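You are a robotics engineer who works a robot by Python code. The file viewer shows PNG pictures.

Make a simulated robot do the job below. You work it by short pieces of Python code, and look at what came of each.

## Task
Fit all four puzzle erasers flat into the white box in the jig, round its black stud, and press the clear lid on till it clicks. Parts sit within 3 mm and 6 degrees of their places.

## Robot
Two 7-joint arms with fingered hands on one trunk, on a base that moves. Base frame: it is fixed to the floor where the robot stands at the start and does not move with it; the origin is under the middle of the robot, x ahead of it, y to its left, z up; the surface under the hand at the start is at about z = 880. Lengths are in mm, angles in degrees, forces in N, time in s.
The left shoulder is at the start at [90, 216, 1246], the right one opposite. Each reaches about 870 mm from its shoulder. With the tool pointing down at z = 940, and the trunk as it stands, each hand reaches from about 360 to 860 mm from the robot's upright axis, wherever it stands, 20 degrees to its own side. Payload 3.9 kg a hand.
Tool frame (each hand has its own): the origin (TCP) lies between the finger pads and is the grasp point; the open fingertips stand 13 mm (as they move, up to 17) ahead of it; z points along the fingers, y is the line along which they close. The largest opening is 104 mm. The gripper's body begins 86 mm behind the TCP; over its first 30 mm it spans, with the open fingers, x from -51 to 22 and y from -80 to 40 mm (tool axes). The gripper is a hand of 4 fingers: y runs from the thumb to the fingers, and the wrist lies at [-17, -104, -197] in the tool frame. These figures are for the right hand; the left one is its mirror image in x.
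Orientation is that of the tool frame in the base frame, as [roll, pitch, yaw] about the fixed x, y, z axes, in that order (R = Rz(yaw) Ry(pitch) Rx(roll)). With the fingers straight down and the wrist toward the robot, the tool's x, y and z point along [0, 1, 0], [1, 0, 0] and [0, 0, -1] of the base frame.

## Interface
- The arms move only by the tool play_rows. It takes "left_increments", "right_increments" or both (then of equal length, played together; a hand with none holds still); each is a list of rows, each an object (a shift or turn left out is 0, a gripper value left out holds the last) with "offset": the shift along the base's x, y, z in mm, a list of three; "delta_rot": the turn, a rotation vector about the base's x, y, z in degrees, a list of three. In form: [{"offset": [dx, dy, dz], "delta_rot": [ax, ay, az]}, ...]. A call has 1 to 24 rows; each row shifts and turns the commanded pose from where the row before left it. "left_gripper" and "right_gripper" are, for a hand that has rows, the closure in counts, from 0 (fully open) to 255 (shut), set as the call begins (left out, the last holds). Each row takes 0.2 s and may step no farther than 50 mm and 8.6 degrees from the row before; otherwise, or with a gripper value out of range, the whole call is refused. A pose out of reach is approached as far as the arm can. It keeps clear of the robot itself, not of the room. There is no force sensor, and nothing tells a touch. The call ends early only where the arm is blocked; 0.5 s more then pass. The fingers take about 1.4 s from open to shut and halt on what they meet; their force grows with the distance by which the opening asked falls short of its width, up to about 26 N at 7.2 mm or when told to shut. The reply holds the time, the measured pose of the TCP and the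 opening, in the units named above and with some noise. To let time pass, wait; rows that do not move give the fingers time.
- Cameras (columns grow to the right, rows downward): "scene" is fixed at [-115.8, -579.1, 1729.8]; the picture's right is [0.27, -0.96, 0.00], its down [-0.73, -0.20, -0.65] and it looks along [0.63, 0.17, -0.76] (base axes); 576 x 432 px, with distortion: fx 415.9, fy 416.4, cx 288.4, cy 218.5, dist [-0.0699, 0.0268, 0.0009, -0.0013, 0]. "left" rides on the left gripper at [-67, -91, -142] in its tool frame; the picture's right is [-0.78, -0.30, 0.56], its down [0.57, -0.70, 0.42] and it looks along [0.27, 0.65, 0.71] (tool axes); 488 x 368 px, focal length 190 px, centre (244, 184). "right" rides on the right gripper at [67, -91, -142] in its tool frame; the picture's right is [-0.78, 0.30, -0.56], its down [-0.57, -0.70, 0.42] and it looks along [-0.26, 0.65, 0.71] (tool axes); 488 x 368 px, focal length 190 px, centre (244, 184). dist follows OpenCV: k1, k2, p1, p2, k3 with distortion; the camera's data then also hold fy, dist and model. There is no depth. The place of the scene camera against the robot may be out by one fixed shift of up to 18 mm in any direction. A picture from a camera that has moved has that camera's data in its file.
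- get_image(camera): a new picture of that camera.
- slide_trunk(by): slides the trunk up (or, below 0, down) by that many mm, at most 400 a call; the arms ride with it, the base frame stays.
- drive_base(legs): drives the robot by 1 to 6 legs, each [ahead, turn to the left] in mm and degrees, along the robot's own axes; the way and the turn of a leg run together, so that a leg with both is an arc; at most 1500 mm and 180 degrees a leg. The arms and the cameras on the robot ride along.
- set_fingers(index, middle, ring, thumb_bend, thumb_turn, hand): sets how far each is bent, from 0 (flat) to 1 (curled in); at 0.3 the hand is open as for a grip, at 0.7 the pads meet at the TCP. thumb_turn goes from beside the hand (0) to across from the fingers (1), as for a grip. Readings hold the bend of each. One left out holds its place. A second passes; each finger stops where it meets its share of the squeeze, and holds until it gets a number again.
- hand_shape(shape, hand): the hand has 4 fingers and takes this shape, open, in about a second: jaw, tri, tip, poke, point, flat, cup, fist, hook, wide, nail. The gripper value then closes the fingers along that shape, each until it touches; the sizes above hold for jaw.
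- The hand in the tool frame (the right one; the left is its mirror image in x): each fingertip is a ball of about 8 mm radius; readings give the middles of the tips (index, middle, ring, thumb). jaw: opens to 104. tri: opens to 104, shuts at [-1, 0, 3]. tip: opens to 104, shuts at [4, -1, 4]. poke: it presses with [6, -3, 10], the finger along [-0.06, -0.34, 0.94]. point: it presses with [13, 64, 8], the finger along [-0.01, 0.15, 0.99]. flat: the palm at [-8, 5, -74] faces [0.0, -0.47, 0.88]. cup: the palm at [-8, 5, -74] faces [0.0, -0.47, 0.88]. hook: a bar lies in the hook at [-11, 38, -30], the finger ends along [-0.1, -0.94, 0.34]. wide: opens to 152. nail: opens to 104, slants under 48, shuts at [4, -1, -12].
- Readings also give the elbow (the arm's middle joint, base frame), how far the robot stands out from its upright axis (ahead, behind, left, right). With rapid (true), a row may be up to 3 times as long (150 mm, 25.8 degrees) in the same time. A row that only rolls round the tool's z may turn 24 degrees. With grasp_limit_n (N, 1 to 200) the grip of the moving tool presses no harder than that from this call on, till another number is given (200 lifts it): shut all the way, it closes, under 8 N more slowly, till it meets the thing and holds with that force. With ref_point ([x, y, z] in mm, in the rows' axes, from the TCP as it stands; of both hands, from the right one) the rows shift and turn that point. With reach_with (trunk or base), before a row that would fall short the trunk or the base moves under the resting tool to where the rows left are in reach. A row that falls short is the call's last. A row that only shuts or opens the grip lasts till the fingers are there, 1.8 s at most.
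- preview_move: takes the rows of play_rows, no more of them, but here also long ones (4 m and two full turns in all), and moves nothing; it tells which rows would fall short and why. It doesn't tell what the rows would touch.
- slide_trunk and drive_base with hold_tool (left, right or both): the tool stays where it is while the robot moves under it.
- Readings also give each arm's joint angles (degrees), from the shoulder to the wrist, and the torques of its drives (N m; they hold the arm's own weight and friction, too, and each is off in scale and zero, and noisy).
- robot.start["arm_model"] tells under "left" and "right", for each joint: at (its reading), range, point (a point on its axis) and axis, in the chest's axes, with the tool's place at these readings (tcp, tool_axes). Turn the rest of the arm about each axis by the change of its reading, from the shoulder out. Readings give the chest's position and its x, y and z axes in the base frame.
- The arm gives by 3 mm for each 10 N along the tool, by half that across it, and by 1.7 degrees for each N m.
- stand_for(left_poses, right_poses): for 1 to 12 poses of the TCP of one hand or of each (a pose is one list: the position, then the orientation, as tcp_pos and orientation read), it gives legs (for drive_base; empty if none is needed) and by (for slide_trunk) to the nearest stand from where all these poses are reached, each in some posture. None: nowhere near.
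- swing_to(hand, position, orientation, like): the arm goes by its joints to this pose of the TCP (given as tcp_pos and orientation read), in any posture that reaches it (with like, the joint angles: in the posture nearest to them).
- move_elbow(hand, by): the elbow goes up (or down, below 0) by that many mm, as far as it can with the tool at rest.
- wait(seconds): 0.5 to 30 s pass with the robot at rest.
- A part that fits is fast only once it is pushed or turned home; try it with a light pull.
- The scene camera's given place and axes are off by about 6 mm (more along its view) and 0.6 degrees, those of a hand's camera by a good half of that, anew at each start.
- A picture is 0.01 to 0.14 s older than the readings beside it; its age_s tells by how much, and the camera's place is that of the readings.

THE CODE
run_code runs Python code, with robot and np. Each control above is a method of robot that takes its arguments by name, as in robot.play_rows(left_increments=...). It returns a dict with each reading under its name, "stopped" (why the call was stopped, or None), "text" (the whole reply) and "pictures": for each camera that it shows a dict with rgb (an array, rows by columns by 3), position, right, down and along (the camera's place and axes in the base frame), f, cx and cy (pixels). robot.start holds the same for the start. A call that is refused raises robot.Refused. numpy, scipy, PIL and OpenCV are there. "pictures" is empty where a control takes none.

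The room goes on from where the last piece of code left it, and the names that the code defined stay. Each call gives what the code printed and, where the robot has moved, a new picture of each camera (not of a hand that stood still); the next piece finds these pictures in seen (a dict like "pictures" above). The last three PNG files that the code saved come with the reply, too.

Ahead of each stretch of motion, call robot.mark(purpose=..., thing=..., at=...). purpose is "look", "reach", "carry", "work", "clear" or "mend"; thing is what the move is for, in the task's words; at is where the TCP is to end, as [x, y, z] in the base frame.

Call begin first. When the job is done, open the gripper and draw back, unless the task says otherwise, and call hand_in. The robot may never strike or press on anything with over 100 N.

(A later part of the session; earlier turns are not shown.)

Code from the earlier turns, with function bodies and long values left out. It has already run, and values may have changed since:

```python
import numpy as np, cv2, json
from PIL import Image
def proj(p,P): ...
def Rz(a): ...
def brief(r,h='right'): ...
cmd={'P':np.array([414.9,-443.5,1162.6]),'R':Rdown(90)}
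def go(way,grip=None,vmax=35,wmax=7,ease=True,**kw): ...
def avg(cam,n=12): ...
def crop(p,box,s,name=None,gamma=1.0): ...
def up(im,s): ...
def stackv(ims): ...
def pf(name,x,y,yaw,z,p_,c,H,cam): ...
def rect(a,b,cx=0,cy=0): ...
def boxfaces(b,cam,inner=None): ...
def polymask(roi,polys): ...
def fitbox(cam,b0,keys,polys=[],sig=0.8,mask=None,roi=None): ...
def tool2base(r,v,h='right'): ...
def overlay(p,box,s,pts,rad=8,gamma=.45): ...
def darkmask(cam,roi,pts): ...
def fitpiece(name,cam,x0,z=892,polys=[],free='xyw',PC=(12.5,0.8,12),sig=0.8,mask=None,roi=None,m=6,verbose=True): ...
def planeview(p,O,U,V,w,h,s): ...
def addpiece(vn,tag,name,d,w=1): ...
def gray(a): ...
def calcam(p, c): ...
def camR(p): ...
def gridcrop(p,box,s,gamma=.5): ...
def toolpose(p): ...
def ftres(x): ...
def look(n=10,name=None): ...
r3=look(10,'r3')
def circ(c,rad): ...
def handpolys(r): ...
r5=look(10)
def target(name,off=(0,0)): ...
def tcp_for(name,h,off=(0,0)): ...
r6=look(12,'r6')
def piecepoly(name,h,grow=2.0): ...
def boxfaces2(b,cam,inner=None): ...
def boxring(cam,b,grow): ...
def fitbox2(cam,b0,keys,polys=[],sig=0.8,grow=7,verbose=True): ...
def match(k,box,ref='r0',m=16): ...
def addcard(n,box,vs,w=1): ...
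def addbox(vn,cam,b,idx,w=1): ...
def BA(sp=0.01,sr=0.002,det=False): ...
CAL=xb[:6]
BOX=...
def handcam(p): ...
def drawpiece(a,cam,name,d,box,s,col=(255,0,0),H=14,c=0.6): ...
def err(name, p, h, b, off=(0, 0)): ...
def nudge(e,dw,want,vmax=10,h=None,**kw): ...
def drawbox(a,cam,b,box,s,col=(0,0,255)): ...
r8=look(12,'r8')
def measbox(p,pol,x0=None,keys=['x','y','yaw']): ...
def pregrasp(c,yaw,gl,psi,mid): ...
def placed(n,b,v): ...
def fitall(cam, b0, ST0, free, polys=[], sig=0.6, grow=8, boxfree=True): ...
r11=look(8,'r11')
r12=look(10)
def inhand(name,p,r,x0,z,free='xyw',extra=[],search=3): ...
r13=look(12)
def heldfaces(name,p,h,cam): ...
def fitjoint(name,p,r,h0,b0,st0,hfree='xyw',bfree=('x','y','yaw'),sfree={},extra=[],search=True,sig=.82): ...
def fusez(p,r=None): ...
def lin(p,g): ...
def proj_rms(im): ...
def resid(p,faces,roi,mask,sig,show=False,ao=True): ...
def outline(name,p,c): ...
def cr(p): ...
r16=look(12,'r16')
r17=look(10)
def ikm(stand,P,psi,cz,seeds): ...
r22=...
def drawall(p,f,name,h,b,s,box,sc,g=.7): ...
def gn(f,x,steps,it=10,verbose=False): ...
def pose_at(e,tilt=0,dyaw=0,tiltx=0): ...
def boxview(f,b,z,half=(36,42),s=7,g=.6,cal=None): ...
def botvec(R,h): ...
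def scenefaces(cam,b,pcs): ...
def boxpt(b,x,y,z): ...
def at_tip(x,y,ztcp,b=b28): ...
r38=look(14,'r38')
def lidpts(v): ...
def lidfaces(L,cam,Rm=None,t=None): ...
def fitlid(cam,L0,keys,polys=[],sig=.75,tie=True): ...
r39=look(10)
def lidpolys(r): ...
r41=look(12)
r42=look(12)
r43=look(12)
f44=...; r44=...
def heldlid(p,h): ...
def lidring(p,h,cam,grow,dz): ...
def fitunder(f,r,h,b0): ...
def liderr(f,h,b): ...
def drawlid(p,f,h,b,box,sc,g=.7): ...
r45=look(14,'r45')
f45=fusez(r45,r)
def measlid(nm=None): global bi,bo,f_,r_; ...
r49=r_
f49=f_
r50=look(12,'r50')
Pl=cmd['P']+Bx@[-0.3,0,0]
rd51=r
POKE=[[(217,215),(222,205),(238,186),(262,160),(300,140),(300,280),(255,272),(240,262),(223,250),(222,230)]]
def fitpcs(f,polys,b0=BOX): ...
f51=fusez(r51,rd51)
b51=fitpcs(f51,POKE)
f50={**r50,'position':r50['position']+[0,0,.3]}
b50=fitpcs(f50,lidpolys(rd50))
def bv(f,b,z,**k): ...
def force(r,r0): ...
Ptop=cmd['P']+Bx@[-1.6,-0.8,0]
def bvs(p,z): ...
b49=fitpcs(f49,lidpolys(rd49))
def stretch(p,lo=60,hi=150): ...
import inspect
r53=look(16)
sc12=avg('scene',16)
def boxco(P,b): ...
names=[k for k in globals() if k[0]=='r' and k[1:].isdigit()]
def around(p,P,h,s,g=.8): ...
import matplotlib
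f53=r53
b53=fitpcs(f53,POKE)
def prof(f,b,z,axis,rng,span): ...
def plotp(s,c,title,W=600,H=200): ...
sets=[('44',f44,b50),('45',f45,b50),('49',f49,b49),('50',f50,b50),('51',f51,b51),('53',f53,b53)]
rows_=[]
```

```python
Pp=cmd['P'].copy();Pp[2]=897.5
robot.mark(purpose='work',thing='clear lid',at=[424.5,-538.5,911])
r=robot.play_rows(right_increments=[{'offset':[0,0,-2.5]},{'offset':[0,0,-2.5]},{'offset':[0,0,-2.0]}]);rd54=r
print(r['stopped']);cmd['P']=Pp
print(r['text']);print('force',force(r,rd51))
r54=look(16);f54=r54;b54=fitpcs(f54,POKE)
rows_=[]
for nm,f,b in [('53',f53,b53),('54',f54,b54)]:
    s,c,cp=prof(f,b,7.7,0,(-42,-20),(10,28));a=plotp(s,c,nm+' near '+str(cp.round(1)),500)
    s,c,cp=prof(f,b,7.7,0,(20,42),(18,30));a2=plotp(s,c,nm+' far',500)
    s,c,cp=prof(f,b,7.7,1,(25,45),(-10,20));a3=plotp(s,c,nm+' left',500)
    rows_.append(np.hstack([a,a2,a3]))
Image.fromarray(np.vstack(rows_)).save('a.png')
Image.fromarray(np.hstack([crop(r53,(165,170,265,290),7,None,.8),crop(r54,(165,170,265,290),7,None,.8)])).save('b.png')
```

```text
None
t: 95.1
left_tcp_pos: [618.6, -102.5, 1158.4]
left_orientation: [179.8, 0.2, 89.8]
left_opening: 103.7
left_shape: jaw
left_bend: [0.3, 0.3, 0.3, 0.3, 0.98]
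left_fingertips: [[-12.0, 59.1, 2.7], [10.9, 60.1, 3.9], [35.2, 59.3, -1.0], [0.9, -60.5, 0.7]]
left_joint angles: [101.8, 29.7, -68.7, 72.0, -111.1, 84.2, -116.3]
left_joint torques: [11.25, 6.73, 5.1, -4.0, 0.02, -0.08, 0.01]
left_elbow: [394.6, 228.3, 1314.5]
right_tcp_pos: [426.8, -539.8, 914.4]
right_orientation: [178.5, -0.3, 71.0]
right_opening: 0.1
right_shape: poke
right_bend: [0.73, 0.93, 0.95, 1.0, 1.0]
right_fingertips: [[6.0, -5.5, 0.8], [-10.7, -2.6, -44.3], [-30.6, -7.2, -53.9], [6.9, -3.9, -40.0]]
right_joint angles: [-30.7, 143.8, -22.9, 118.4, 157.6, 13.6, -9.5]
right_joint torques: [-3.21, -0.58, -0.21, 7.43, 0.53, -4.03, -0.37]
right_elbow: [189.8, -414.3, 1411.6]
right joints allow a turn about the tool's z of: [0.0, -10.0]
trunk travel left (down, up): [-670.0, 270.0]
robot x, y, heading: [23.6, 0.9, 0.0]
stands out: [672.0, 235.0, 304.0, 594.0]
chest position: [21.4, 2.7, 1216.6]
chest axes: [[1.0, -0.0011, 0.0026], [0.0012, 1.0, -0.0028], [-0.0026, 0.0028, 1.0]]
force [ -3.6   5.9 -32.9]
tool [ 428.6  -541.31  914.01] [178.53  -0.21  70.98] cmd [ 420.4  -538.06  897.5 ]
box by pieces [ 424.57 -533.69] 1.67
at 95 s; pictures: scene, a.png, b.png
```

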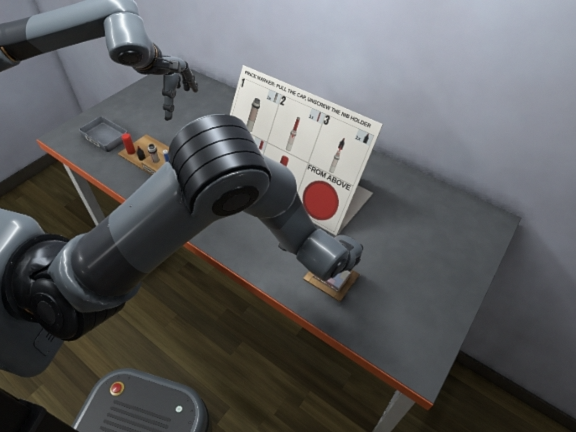

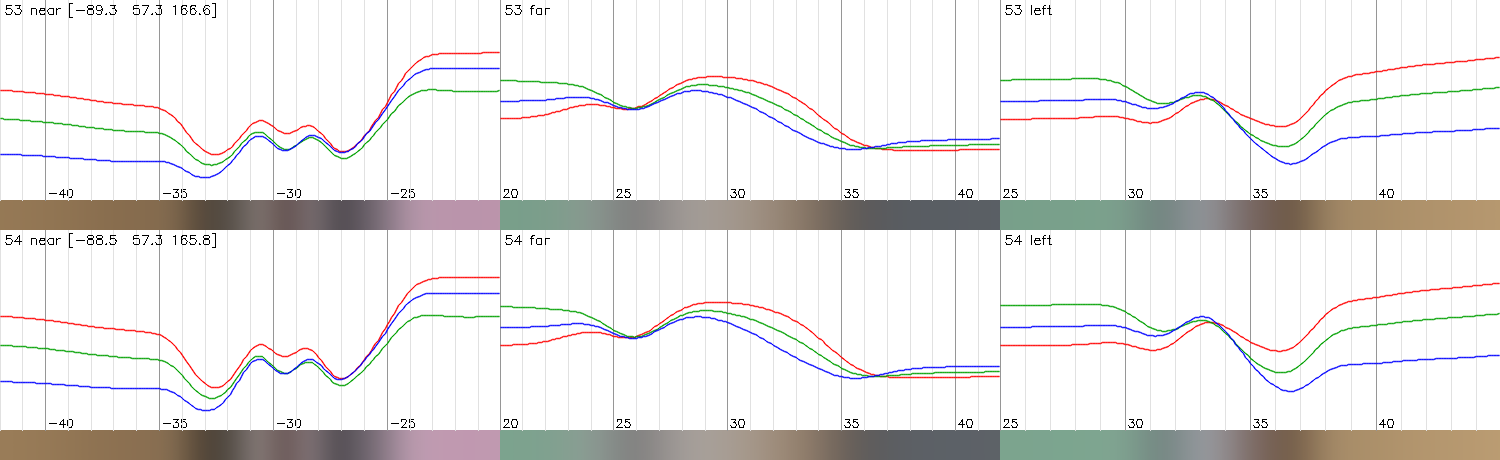

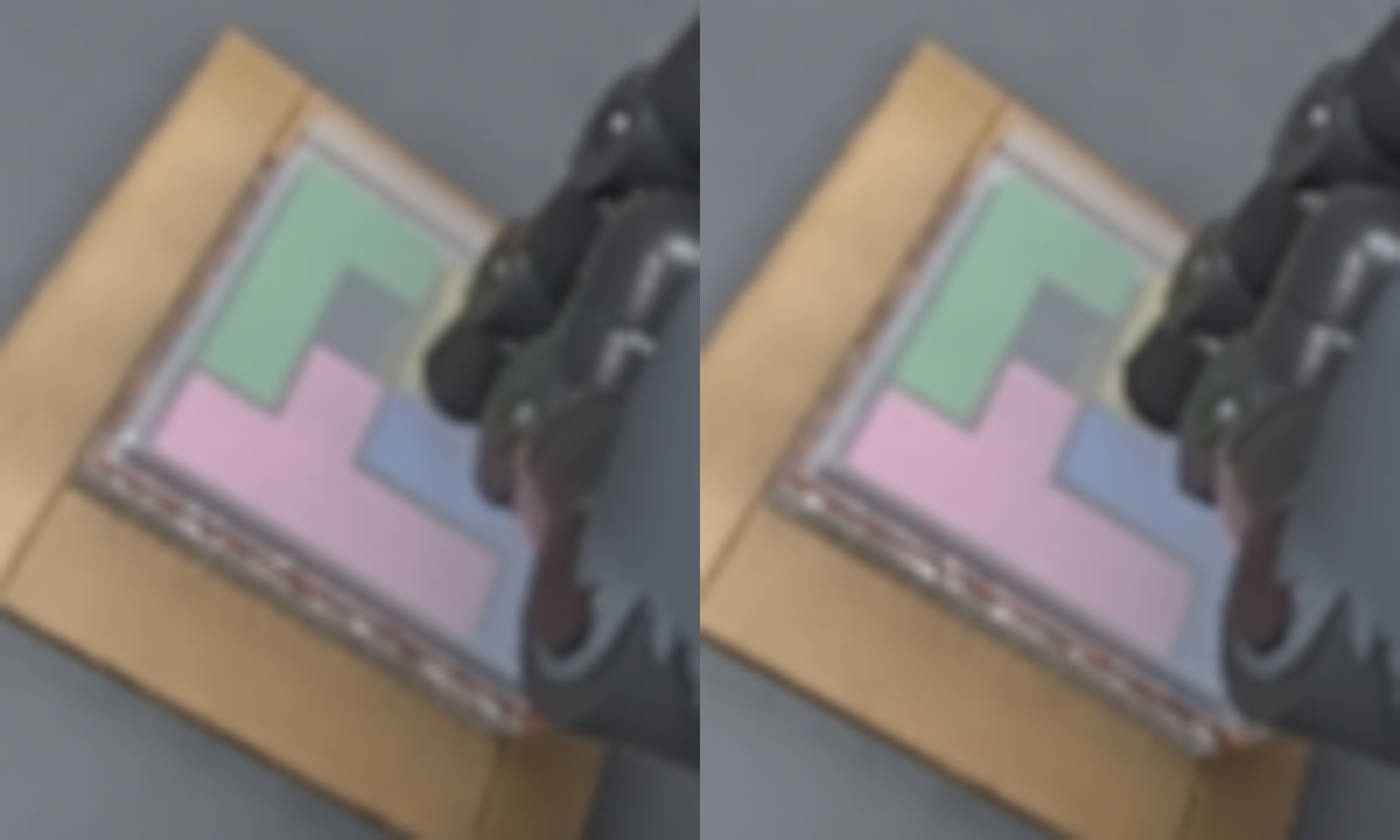

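```python
fs=[(k,v) for k,v in globals().items() if callable(v) and getattr(v,'__module__',None) in (None,'__main__',go.__module__) and hasattr(v,'__code__')]
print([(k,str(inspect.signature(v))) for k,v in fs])
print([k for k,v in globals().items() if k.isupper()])
ims=[crop(p,(175,150,315,290),4,None,.7) for p in (r3,r5,r8,r11,r12,r13,r16,r17,r22)]
Image.fromarray(np.vstack([np.hstack(ims[i:i+3]) for i in (0,3,6)])).save('a.png')
```

```text
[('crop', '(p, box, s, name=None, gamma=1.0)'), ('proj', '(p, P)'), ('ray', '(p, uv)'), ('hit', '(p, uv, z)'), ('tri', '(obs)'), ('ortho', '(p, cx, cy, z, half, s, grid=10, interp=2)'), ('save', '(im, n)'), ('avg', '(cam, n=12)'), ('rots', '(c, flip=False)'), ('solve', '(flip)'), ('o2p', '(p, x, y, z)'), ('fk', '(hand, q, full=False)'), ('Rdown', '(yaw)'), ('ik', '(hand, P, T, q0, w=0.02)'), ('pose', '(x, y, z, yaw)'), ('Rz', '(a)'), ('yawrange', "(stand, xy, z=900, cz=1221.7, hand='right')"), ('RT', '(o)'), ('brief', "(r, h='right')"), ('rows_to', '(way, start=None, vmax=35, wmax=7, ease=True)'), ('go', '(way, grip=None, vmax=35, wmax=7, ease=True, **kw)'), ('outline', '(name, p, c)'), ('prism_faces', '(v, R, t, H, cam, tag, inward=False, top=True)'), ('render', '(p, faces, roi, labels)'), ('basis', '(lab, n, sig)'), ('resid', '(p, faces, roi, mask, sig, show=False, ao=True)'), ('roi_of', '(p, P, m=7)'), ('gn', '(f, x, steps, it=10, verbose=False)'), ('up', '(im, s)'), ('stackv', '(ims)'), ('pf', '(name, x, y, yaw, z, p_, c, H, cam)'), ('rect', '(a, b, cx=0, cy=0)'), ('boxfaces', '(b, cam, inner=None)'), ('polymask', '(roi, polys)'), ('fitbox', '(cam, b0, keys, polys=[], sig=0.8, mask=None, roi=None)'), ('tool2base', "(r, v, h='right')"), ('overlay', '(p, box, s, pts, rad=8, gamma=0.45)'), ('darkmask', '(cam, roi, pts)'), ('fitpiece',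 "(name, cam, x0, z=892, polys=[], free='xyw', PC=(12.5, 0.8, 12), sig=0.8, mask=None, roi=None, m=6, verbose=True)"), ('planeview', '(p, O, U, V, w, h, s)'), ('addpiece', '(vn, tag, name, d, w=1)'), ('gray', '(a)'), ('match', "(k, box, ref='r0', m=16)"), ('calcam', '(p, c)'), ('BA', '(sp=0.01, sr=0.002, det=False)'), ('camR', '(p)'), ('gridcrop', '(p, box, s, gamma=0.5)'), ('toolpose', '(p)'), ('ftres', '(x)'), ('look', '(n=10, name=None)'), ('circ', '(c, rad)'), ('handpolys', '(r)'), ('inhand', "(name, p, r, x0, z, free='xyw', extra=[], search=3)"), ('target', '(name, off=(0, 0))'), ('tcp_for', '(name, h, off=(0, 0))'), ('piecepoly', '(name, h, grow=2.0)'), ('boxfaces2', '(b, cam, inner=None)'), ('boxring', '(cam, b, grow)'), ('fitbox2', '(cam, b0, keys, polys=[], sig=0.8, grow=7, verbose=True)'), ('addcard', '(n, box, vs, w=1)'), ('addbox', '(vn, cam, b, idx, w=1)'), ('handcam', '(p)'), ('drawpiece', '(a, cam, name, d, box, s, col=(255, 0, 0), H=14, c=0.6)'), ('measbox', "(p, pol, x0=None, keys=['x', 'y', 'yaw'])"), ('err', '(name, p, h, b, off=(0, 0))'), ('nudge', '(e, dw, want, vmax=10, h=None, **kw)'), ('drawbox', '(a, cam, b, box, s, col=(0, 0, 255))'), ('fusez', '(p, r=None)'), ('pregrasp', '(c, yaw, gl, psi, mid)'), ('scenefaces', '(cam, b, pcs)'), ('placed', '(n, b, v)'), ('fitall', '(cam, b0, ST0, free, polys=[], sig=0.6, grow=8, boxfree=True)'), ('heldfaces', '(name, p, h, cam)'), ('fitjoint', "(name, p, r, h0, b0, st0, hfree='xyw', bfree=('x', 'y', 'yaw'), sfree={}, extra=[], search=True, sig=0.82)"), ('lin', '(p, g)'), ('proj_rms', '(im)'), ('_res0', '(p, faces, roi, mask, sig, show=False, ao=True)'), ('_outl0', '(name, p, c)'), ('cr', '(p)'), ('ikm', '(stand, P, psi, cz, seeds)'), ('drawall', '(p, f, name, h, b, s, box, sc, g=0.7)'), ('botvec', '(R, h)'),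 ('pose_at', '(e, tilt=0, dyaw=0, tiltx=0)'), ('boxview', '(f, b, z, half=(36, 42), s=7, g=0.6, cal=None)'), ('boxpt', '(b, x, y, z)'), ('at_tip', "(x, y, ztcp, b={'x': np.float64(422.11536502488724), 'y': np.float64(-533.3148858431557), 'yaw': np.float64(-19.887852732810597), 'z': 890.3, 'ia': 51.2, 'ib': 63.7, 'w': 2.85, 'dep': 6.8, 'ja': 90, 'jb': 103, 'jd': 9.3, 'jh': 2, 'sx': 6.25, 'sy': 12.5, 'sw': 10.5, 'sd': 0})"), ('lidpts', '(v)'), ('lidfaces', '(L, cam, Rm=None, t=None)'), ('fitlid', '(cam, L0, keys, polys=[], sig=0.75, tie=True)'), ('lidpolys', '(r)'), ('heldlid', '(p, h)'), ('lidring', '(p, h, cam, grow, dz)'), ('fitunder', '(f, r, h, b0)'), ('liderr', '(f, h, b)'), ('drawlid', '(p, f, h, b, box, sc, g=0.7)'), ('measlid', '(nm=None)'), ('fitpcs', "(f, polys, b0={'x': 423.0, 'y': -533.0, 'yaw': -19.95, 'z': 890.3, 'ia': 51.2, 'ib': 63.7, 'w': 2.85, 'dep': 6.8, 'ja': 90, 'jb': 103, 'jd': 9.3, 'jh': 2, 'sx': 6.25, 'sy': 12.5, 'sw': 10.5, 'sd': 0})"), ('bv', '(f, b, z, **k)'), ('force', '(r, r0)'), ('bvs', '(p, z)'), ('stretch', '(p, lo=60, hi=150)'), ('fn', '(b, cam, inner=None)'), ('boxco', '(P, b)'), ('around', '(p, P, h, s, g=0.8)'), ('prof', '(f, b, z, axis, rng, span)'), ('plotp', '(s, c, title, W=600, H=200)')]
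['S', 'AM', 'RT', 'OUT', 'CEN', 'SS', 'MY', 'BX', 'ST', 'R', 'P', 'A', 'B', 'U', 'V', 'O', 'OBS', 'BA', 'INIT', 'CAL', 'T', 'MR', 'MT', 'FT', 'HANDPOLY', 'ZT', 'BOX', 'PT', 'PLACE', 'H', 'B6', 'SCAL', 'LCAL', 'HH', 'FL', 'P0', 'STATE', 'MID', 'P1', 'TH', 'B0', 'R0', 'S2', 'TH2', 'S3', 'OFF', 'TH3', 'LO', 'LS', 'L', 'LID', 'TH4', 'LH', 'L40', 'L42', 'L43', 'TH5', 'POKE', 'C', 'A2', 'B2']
at 95 s; pictures: a.png
```

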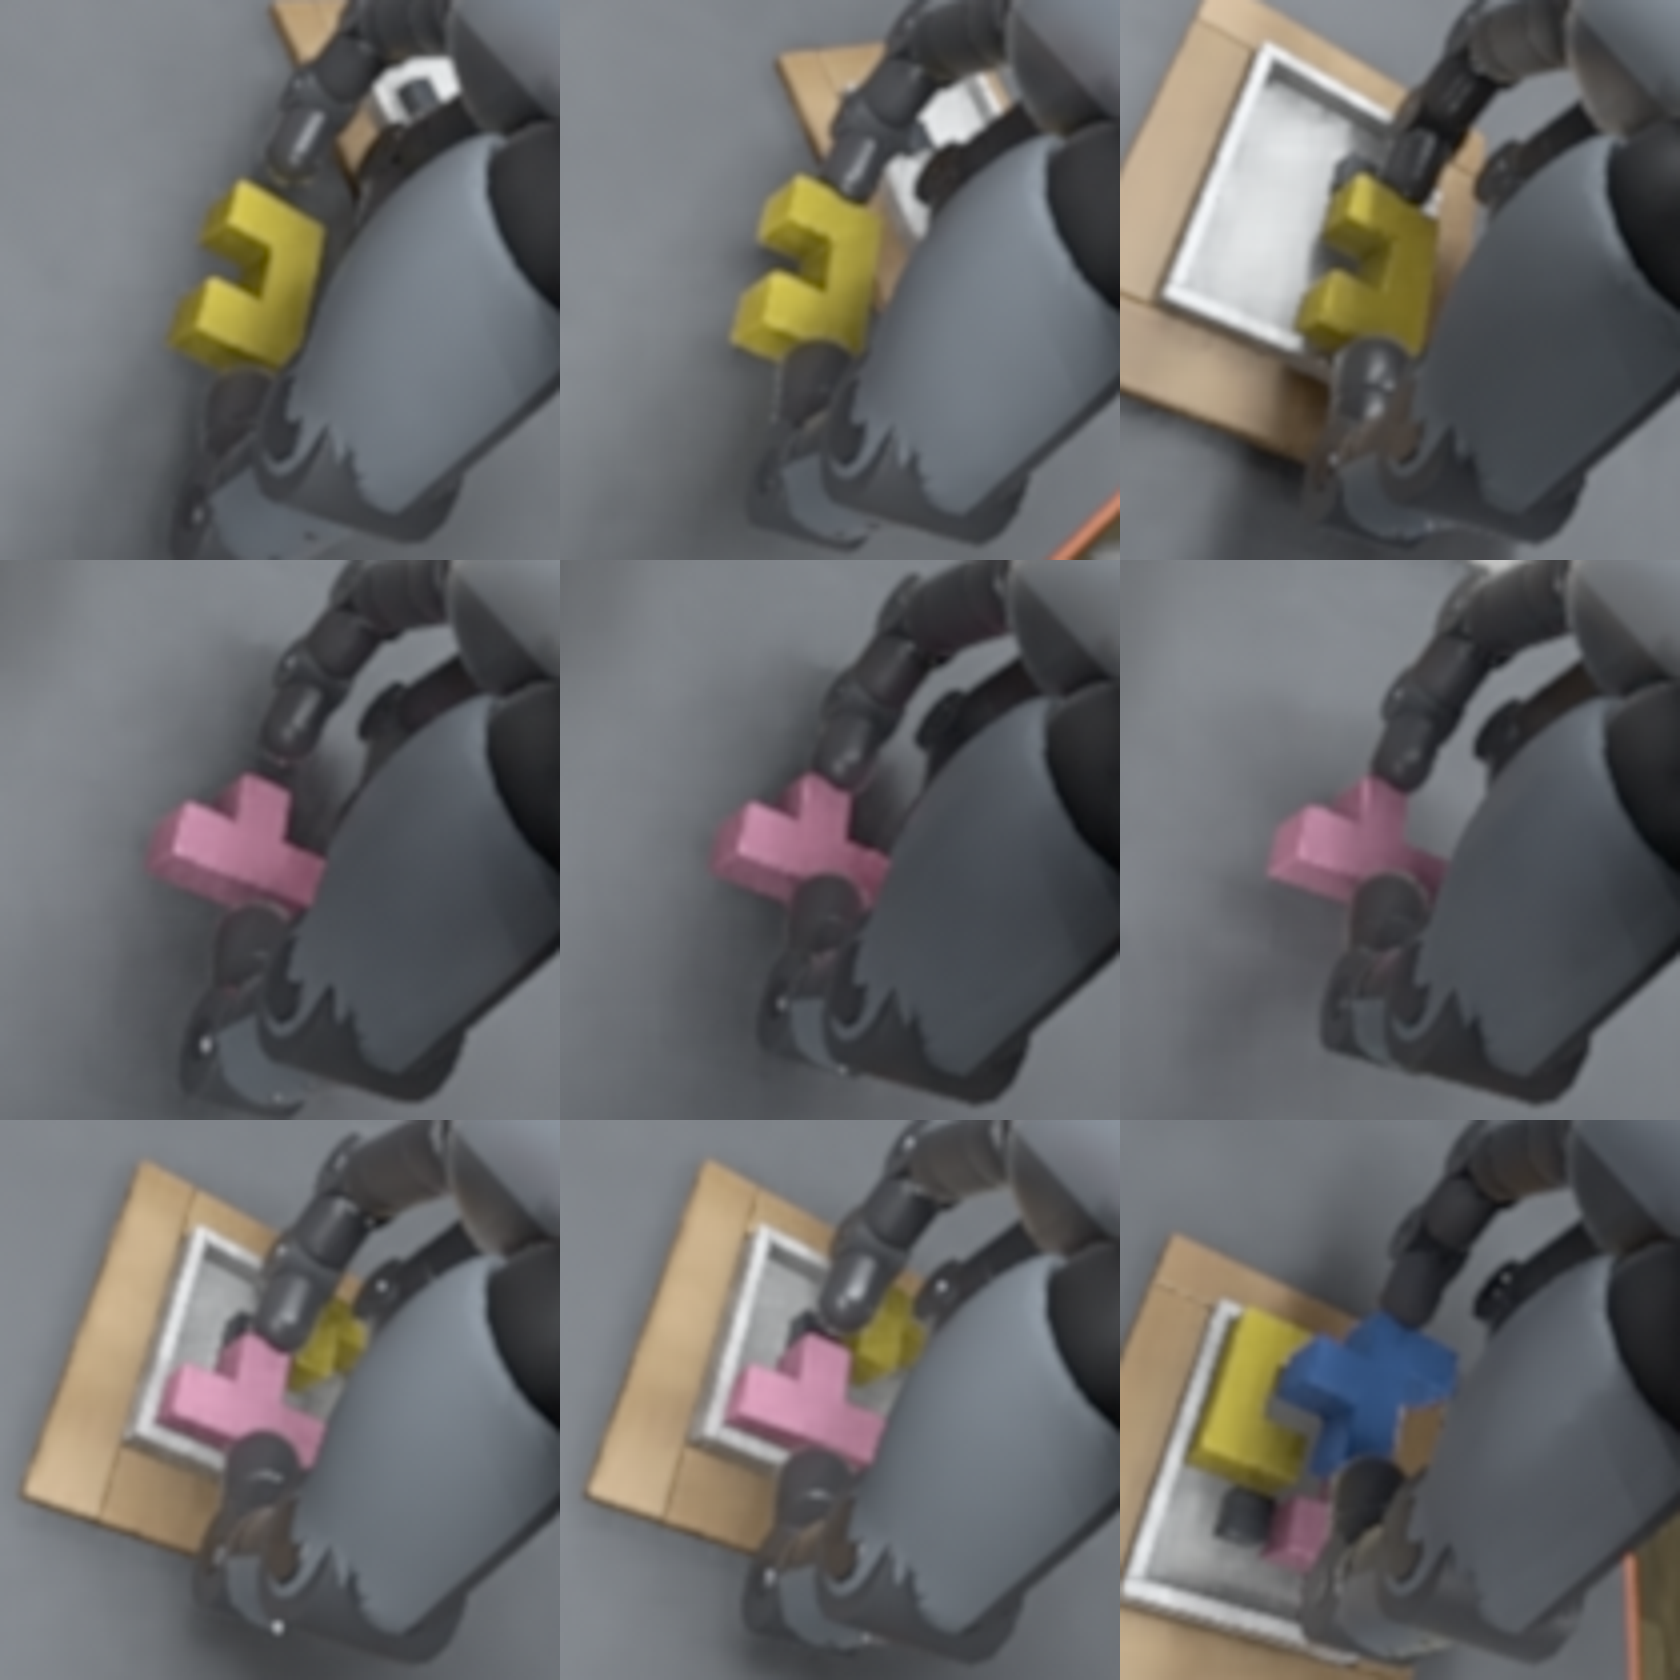

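```python
rows_=[]
for nm,p in [('41',r41),('42',r42),('43',r43),('44',r44),('45',r45),('49',r49),('50',r50)]:
    f={**f49,'rgb':p['rgb']};b=b49
    s,c,cp=prof(f,b,7.7,0,(-42,-20),(12,30));a=plotp(s,c,nm+' near '+str(cp.round(1)),500)
    s,c,cp=prof(f,b,7.7,0,(20,42),(20,31));a2=plotp(s,c,nm+' far',500)
    s,c,cp=prof(f,b,7.7,1,(25,45),(-15,15));a3=plotp(s,c,nm+' left',500)
    rows_.append(np.hstack([a,a2,a3]))
Image.fromarray(np.vstack(rows_)).save('a.png')
ims=[crop(p,(180,170,280,280),5,None,.8) for p in (r41,r42,r43,r45,r49,r50)]
Image.fromarray(np.vstack([np.hstack(ims[i:i+3]) for i in (0,3)])).save('b.png')
```

```text
at 95 s; pictures: a.png, b.png
```

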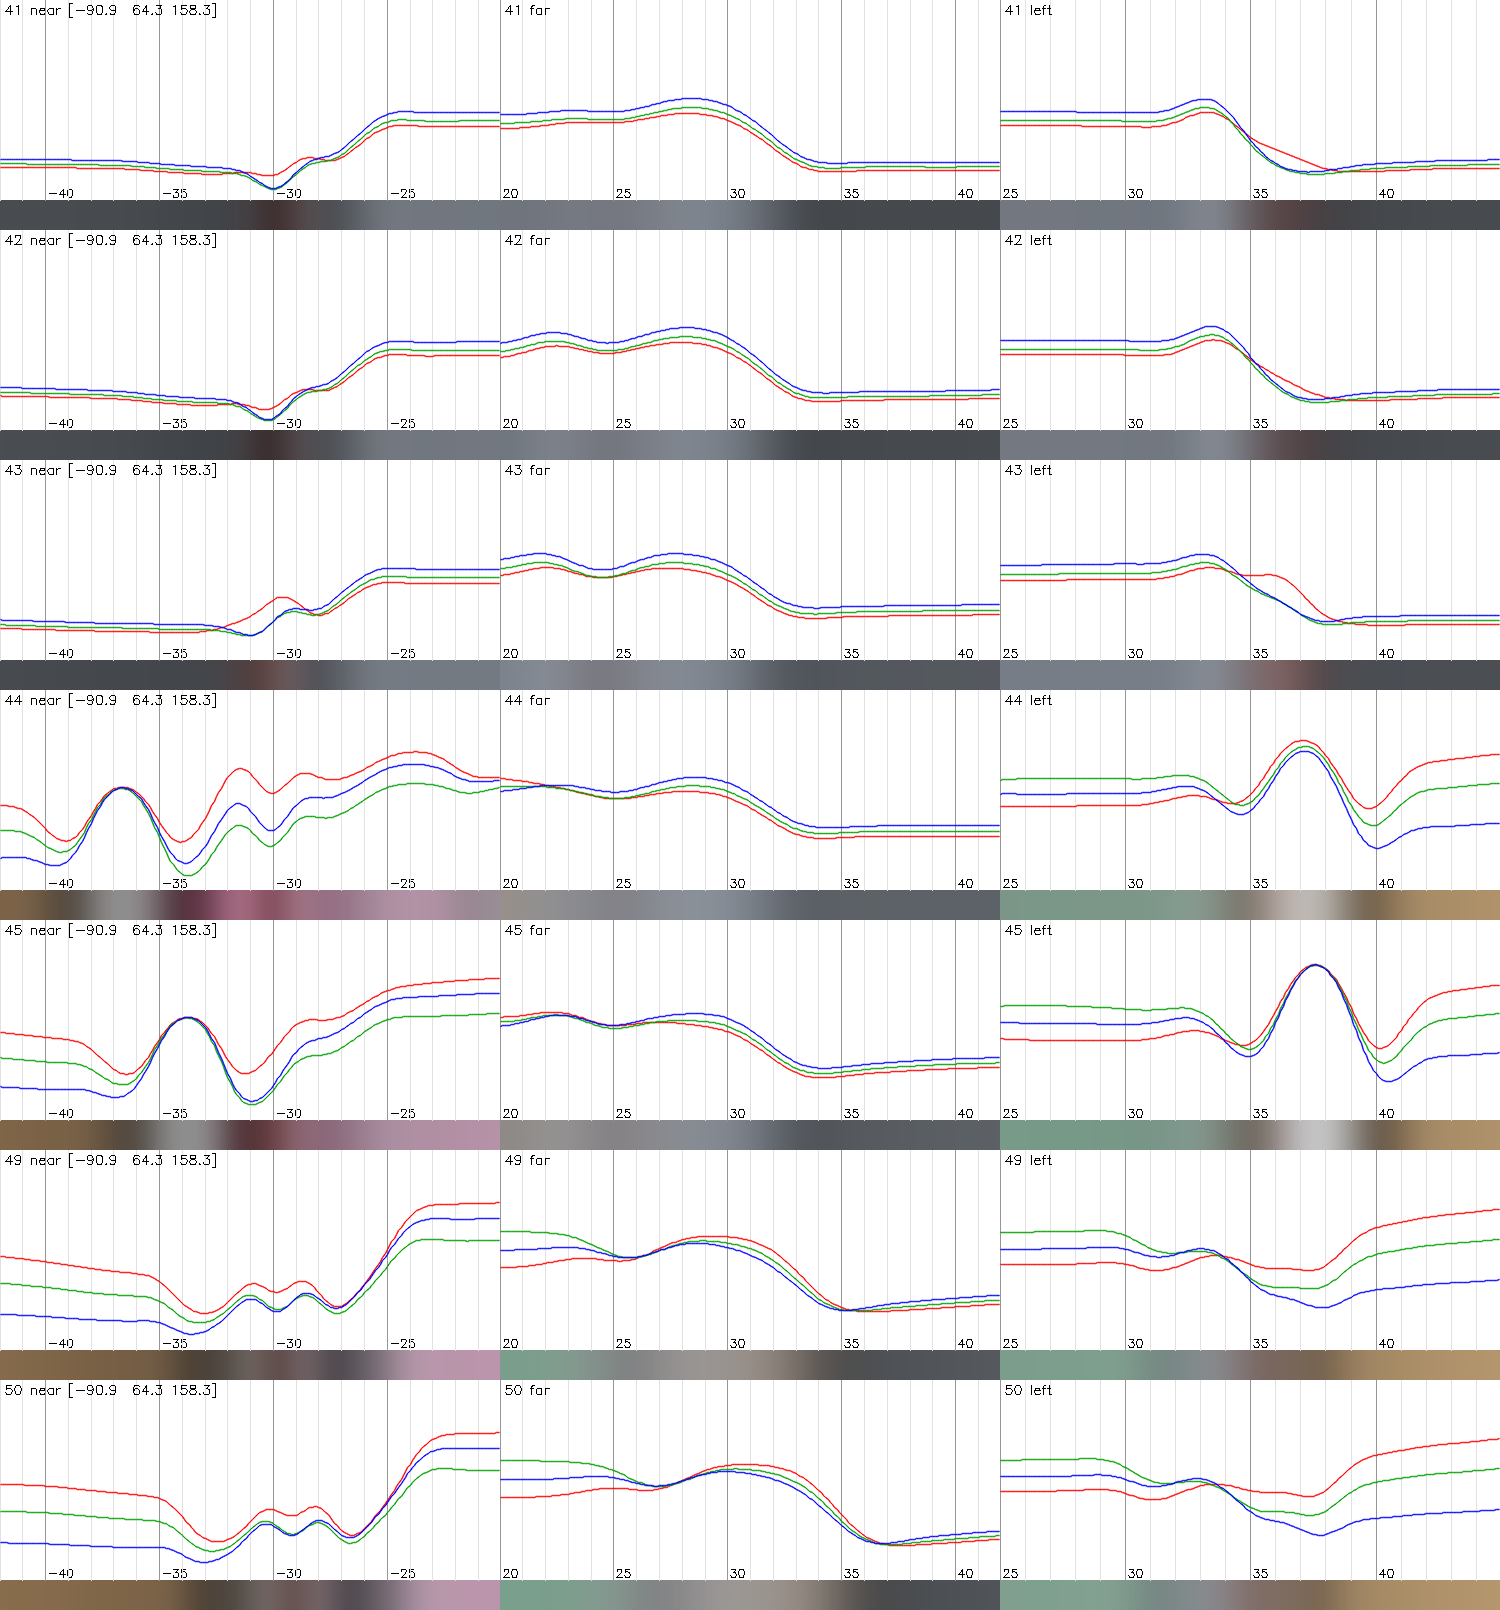

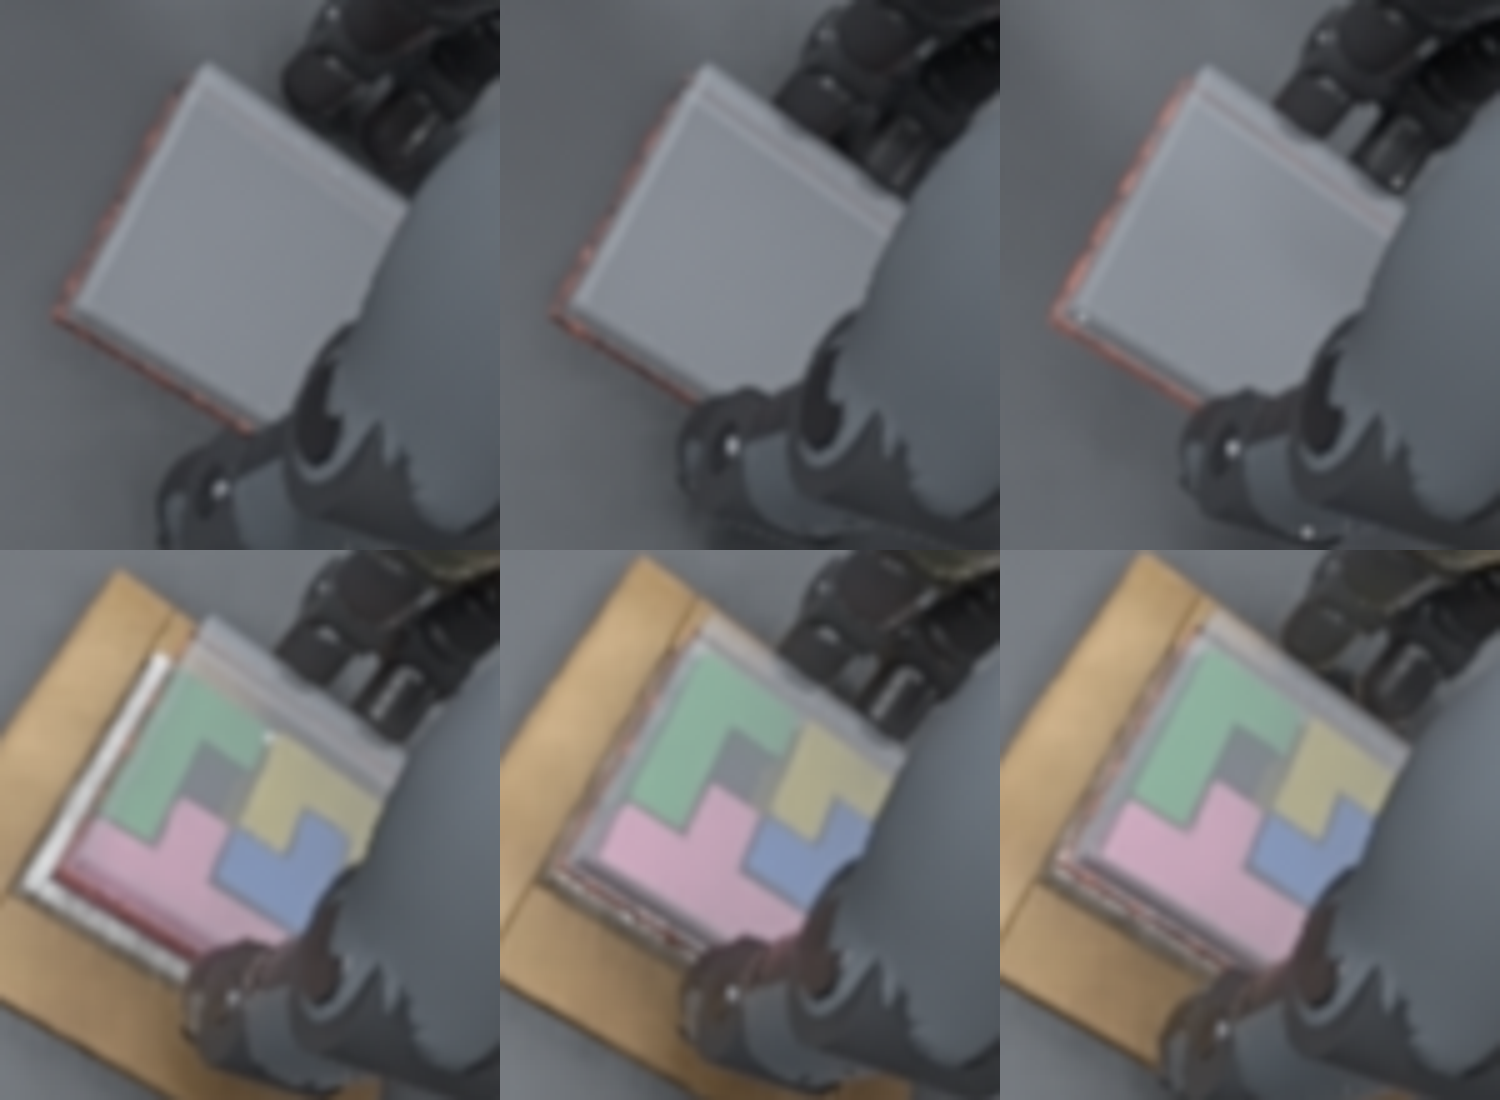

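```python
d=Rz(BOX['yaw'])@np.array([-0.82,0.57,0])
robot.mark(purpose='work',thing='clear lid',at=[421,-534,915])
st=[np.array([0,0,-0.0])+d*1.0+[0,0,5],d*1.5+[0,0,4.5],d*1.8+[0,0,3],d*1.7]
r=robot.play_rows(right_increments=[{'offset':s.tolist()} for s in st]);rd55=r
cmd['P']=cmd['P']+np.sum(st,0)
print(r['stopped'],r['right_tcp_pos'],r['right_orientation'],r['right_fingertips'][0],'force',force(r,rd51))
r55=look(16);f55=r55;b55=fitpcs(f55,POKE)
def profs(sets,name='a.png'):
    rows_=[]
    for nm,f,b in sets:
        s,c,cp=prof(f,b,7.7,0,(-42,-20),(10,28));a=plotp(s,c,nm+' near '+str(cp.round(1)),500)
        s,c,cp=prof(f,b,7.7,0,(20,42),(18,30));a2=plotp(s,c,nm+' far',500)
        s,c,cp=prof(f,b,7.7,1,(25,45),(-10,20));a3=plotp(s,c,nm+' left',500)
        rows_.append(np.hstack([a,a2,a3]))
    Image.fromarray(np.vstack(rows_)).save(name)
profs([('54',f54,b54),('55',f55,b55)])
Image.fromarray(np.hstack([crop(r54,(165,170,265,290),7,None,.8),crop(r55,(165,170,265,290),7,None,.8)])).save('b.png')
```

```text
None [418.2, -535.8, 917.9] [179.1, -0.1, 70.8] [6.8, 3.6, 5.0] force [  1.4   6.5 -16.2]
tool [ 417.6  -537.45  917.45] [179.13  -0.03  70.81] cmd [ 416.94 -533.17  910.  ]
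box by pieces [ 422.26 -532.31] 1.2
at 96 s; pictures: scene, right, a.png, b.png
```

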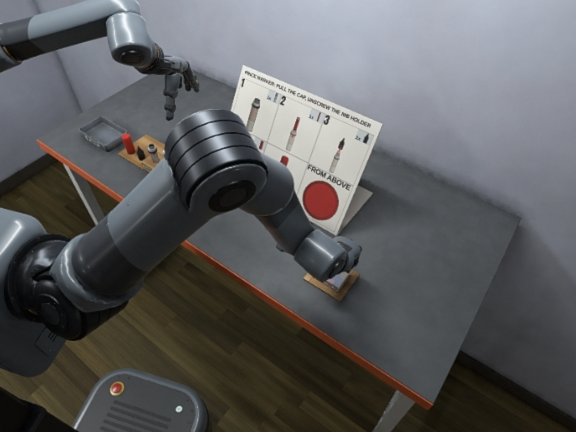

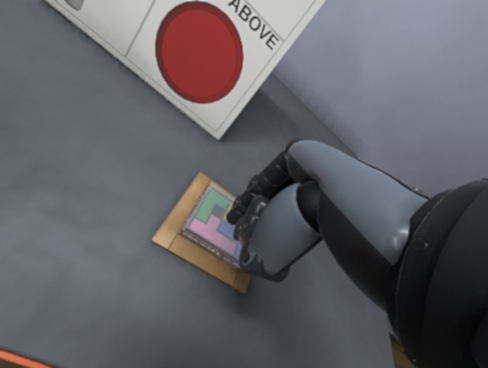

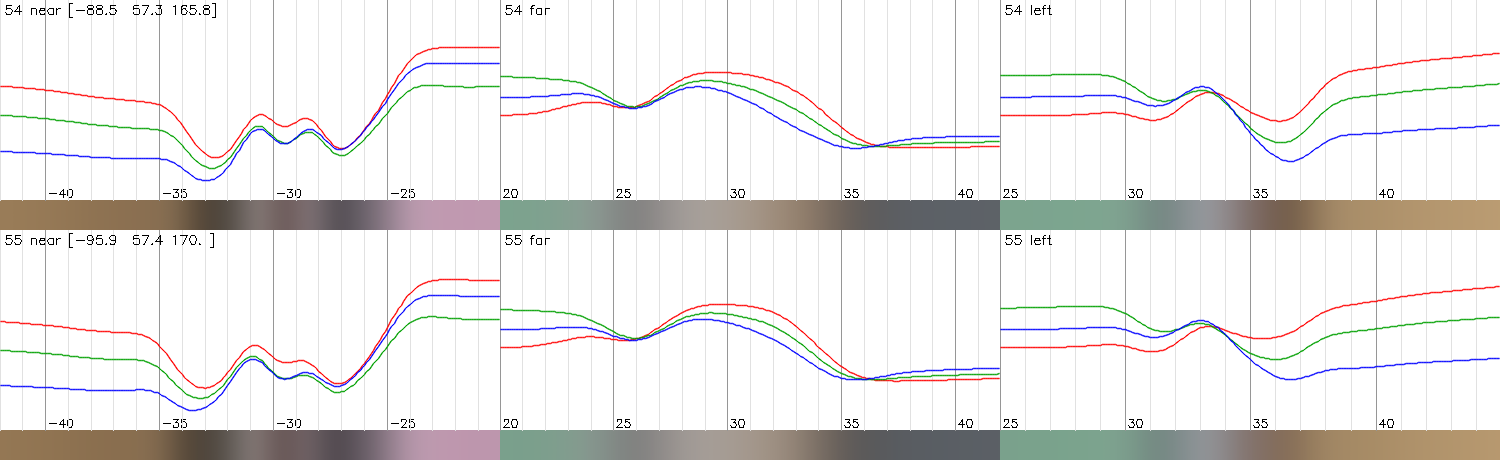

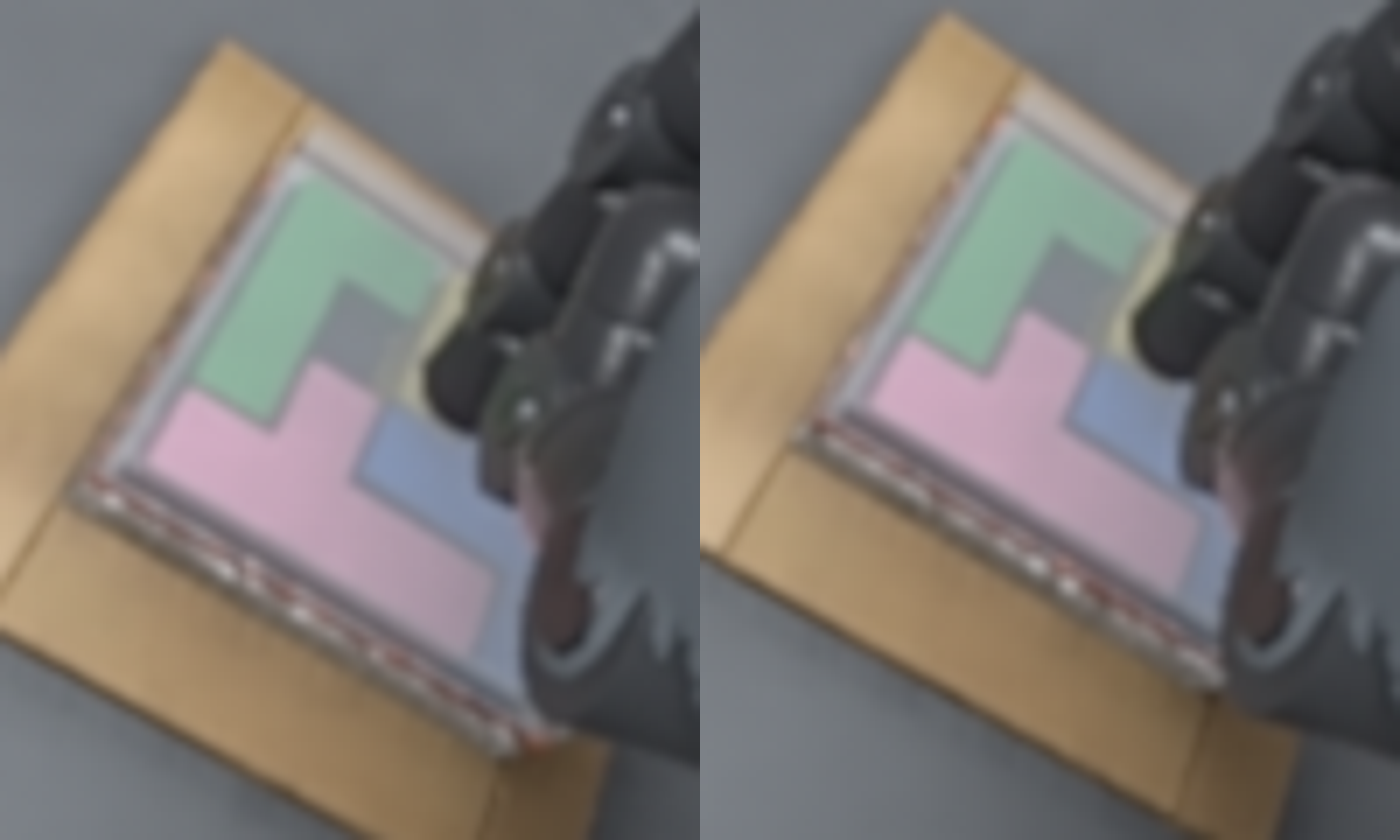

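```python
print(Pl,Ptop)
Rl=cmd['R']
robot.mark(purpose='reach',thing='clear lid',at=[423,-532,905])
r=go([(np.array([Pl[0]-1.5,Pl[1]-1.0,927.]),Rl)],vmax=12)
r=robot.hand_shape(shape='tri',hand='right');rd56=r;brief(r)
r56=look(16);f56=r56;b56=fitpcs(f56,lidpolys(r))
sc13=avg('scene',24)
crop(r56,(150,160,300,310),7,'b.png',.8)
profs([('51',f51,b51),('56',f56,b56)])
```

```text
[ 421.3265627  -531.20150566  903.67643211] [ 420.40210081 -538.06107991  924.        ]
t 97.3 stopped None pos [419.9, -531.7, 927.6] ori [179.8, 0.0, 70.9] open 0.1 tips [[7.3, 1.4, 4.1], [-10.7, -2.6, -44.3], [-30.6, -7.2, -53.9], [8.4, -2.9, -40.0]] elbow [184.0, -400.3, 1428.8] q [-25.5, 146.7, -26.6, 121.8, 158.7, 11.9, -9.1] chest [25.1, -0.1, 1218.0]
t 98.2 stopped None pos [419.4, -531.9, 927.1] ori [179.9, -0.2, 70.9] open 91.4 tips [[11.3, 51.0, 4.7], [-10.7, 52.6, 4.1], [-30.6, -7.2, -53.9], [-0.3, -56.7, 2.2]] elbow [184.5, -401.8, 1427.5] q [-25.5, 146.8, -26.5, 121.9, 158.7, 12.0, -9.1] chest [25.3, 0.0, 1218.6]
tool [ 421.25 -533.77  927.04] [179.82  -0.08  70.92] cmd [ 419.83 -532.2   927.  ]
box by pieces [ 424.46 -533.16] 2.53
at 108 s; pictures: scene, right, b.png, a.png
```

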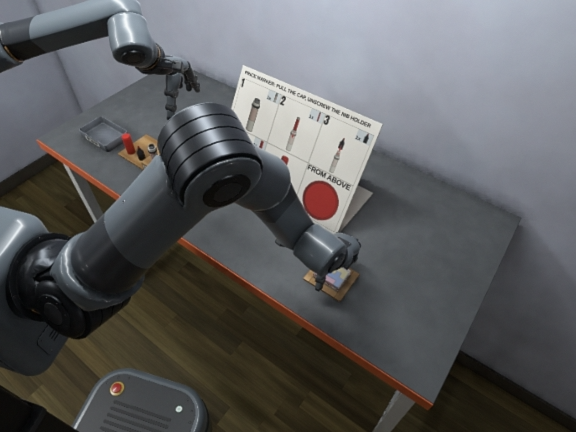

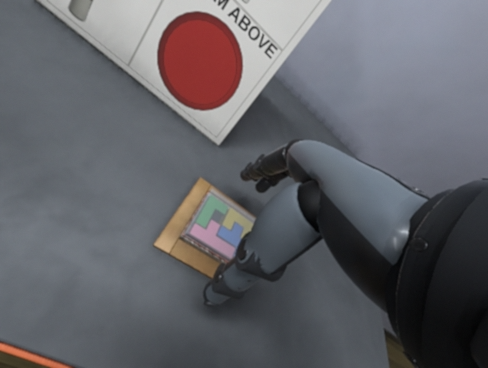

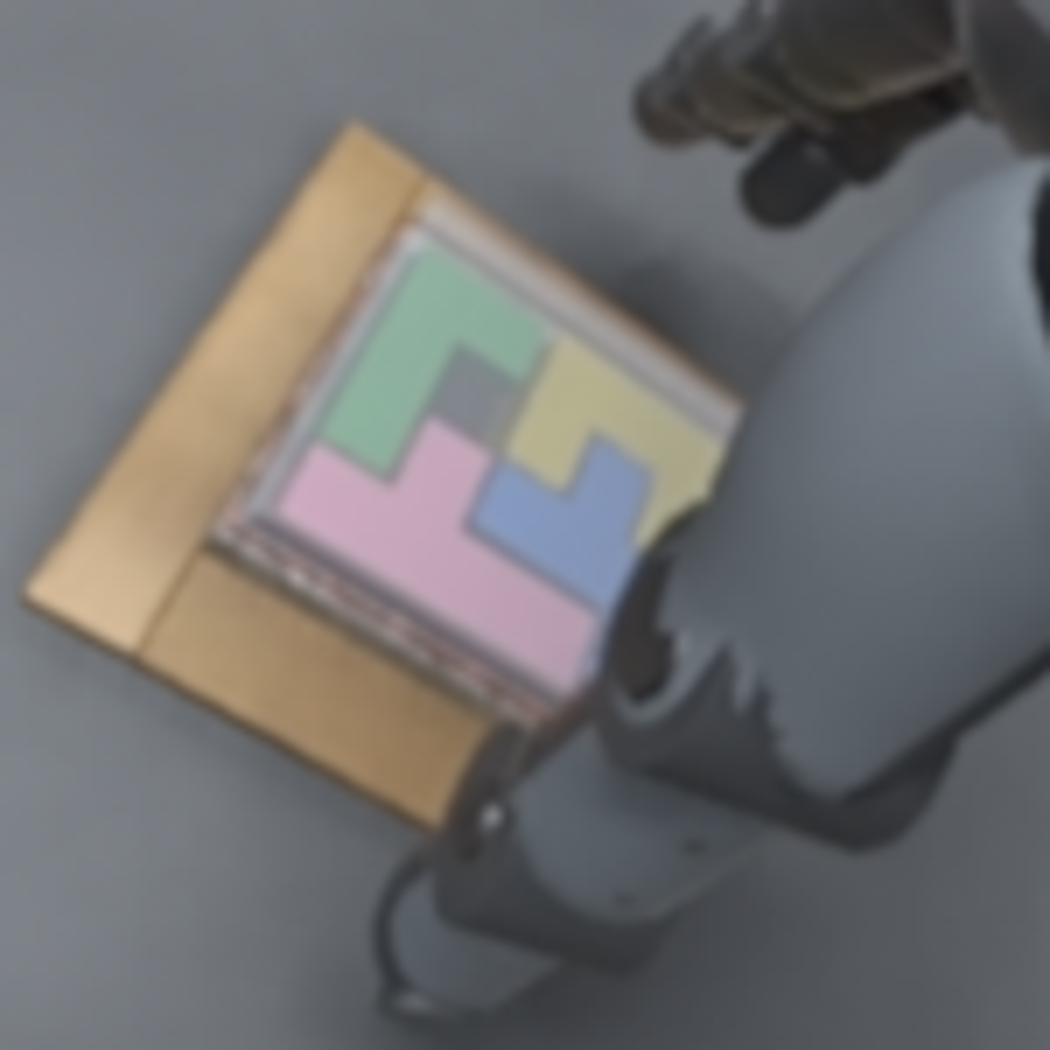

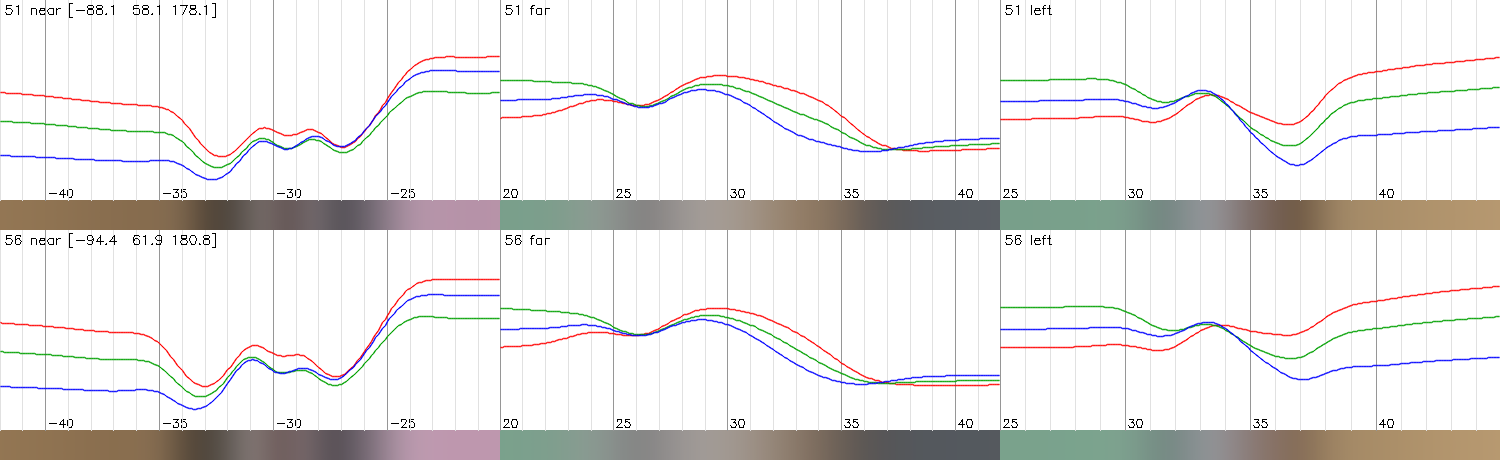

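```python
Pg=np.array([423.0,-531.2,905.0])
r=go([(Pg,Rl)],grip=72,vmax=9,grasp_limit_n=3);rd57=r
r57=look(12);f57=r57;b57=fitpcs(f57,lidpolys(r))
crop(r57,(150,160,300,310),7,'b.png',.8)
profs([('50',f50,b50),('57',f57,b57)])
```

```text
t 111.1 stopped None pos [424.2, -529.5, 904.9] ori [179.9, -0.2, 70.9] open 75.5 tips [[10.5, 44.5, 4.5], [-10.9, 45.5, 3.8], [-30.7, -6.4, -54.7], [0.0, -45.8, 2.9]] elbow [198.8, -406.3, 1412.5] q [-32.3, 145.5, -21.5, 119.8, 160.1, 14.3, -10.2] chest [24.9, 0.5, 1216.4]
tool [ 423.02 -531.42  905.91] [179.92  -0.1   70.93] cmd [ 423.  -531.2  905. ]
box by pieces [ 422.84 -532.41] 1.77
at 111 s; pictures: scene, right, b.png, a.png
```

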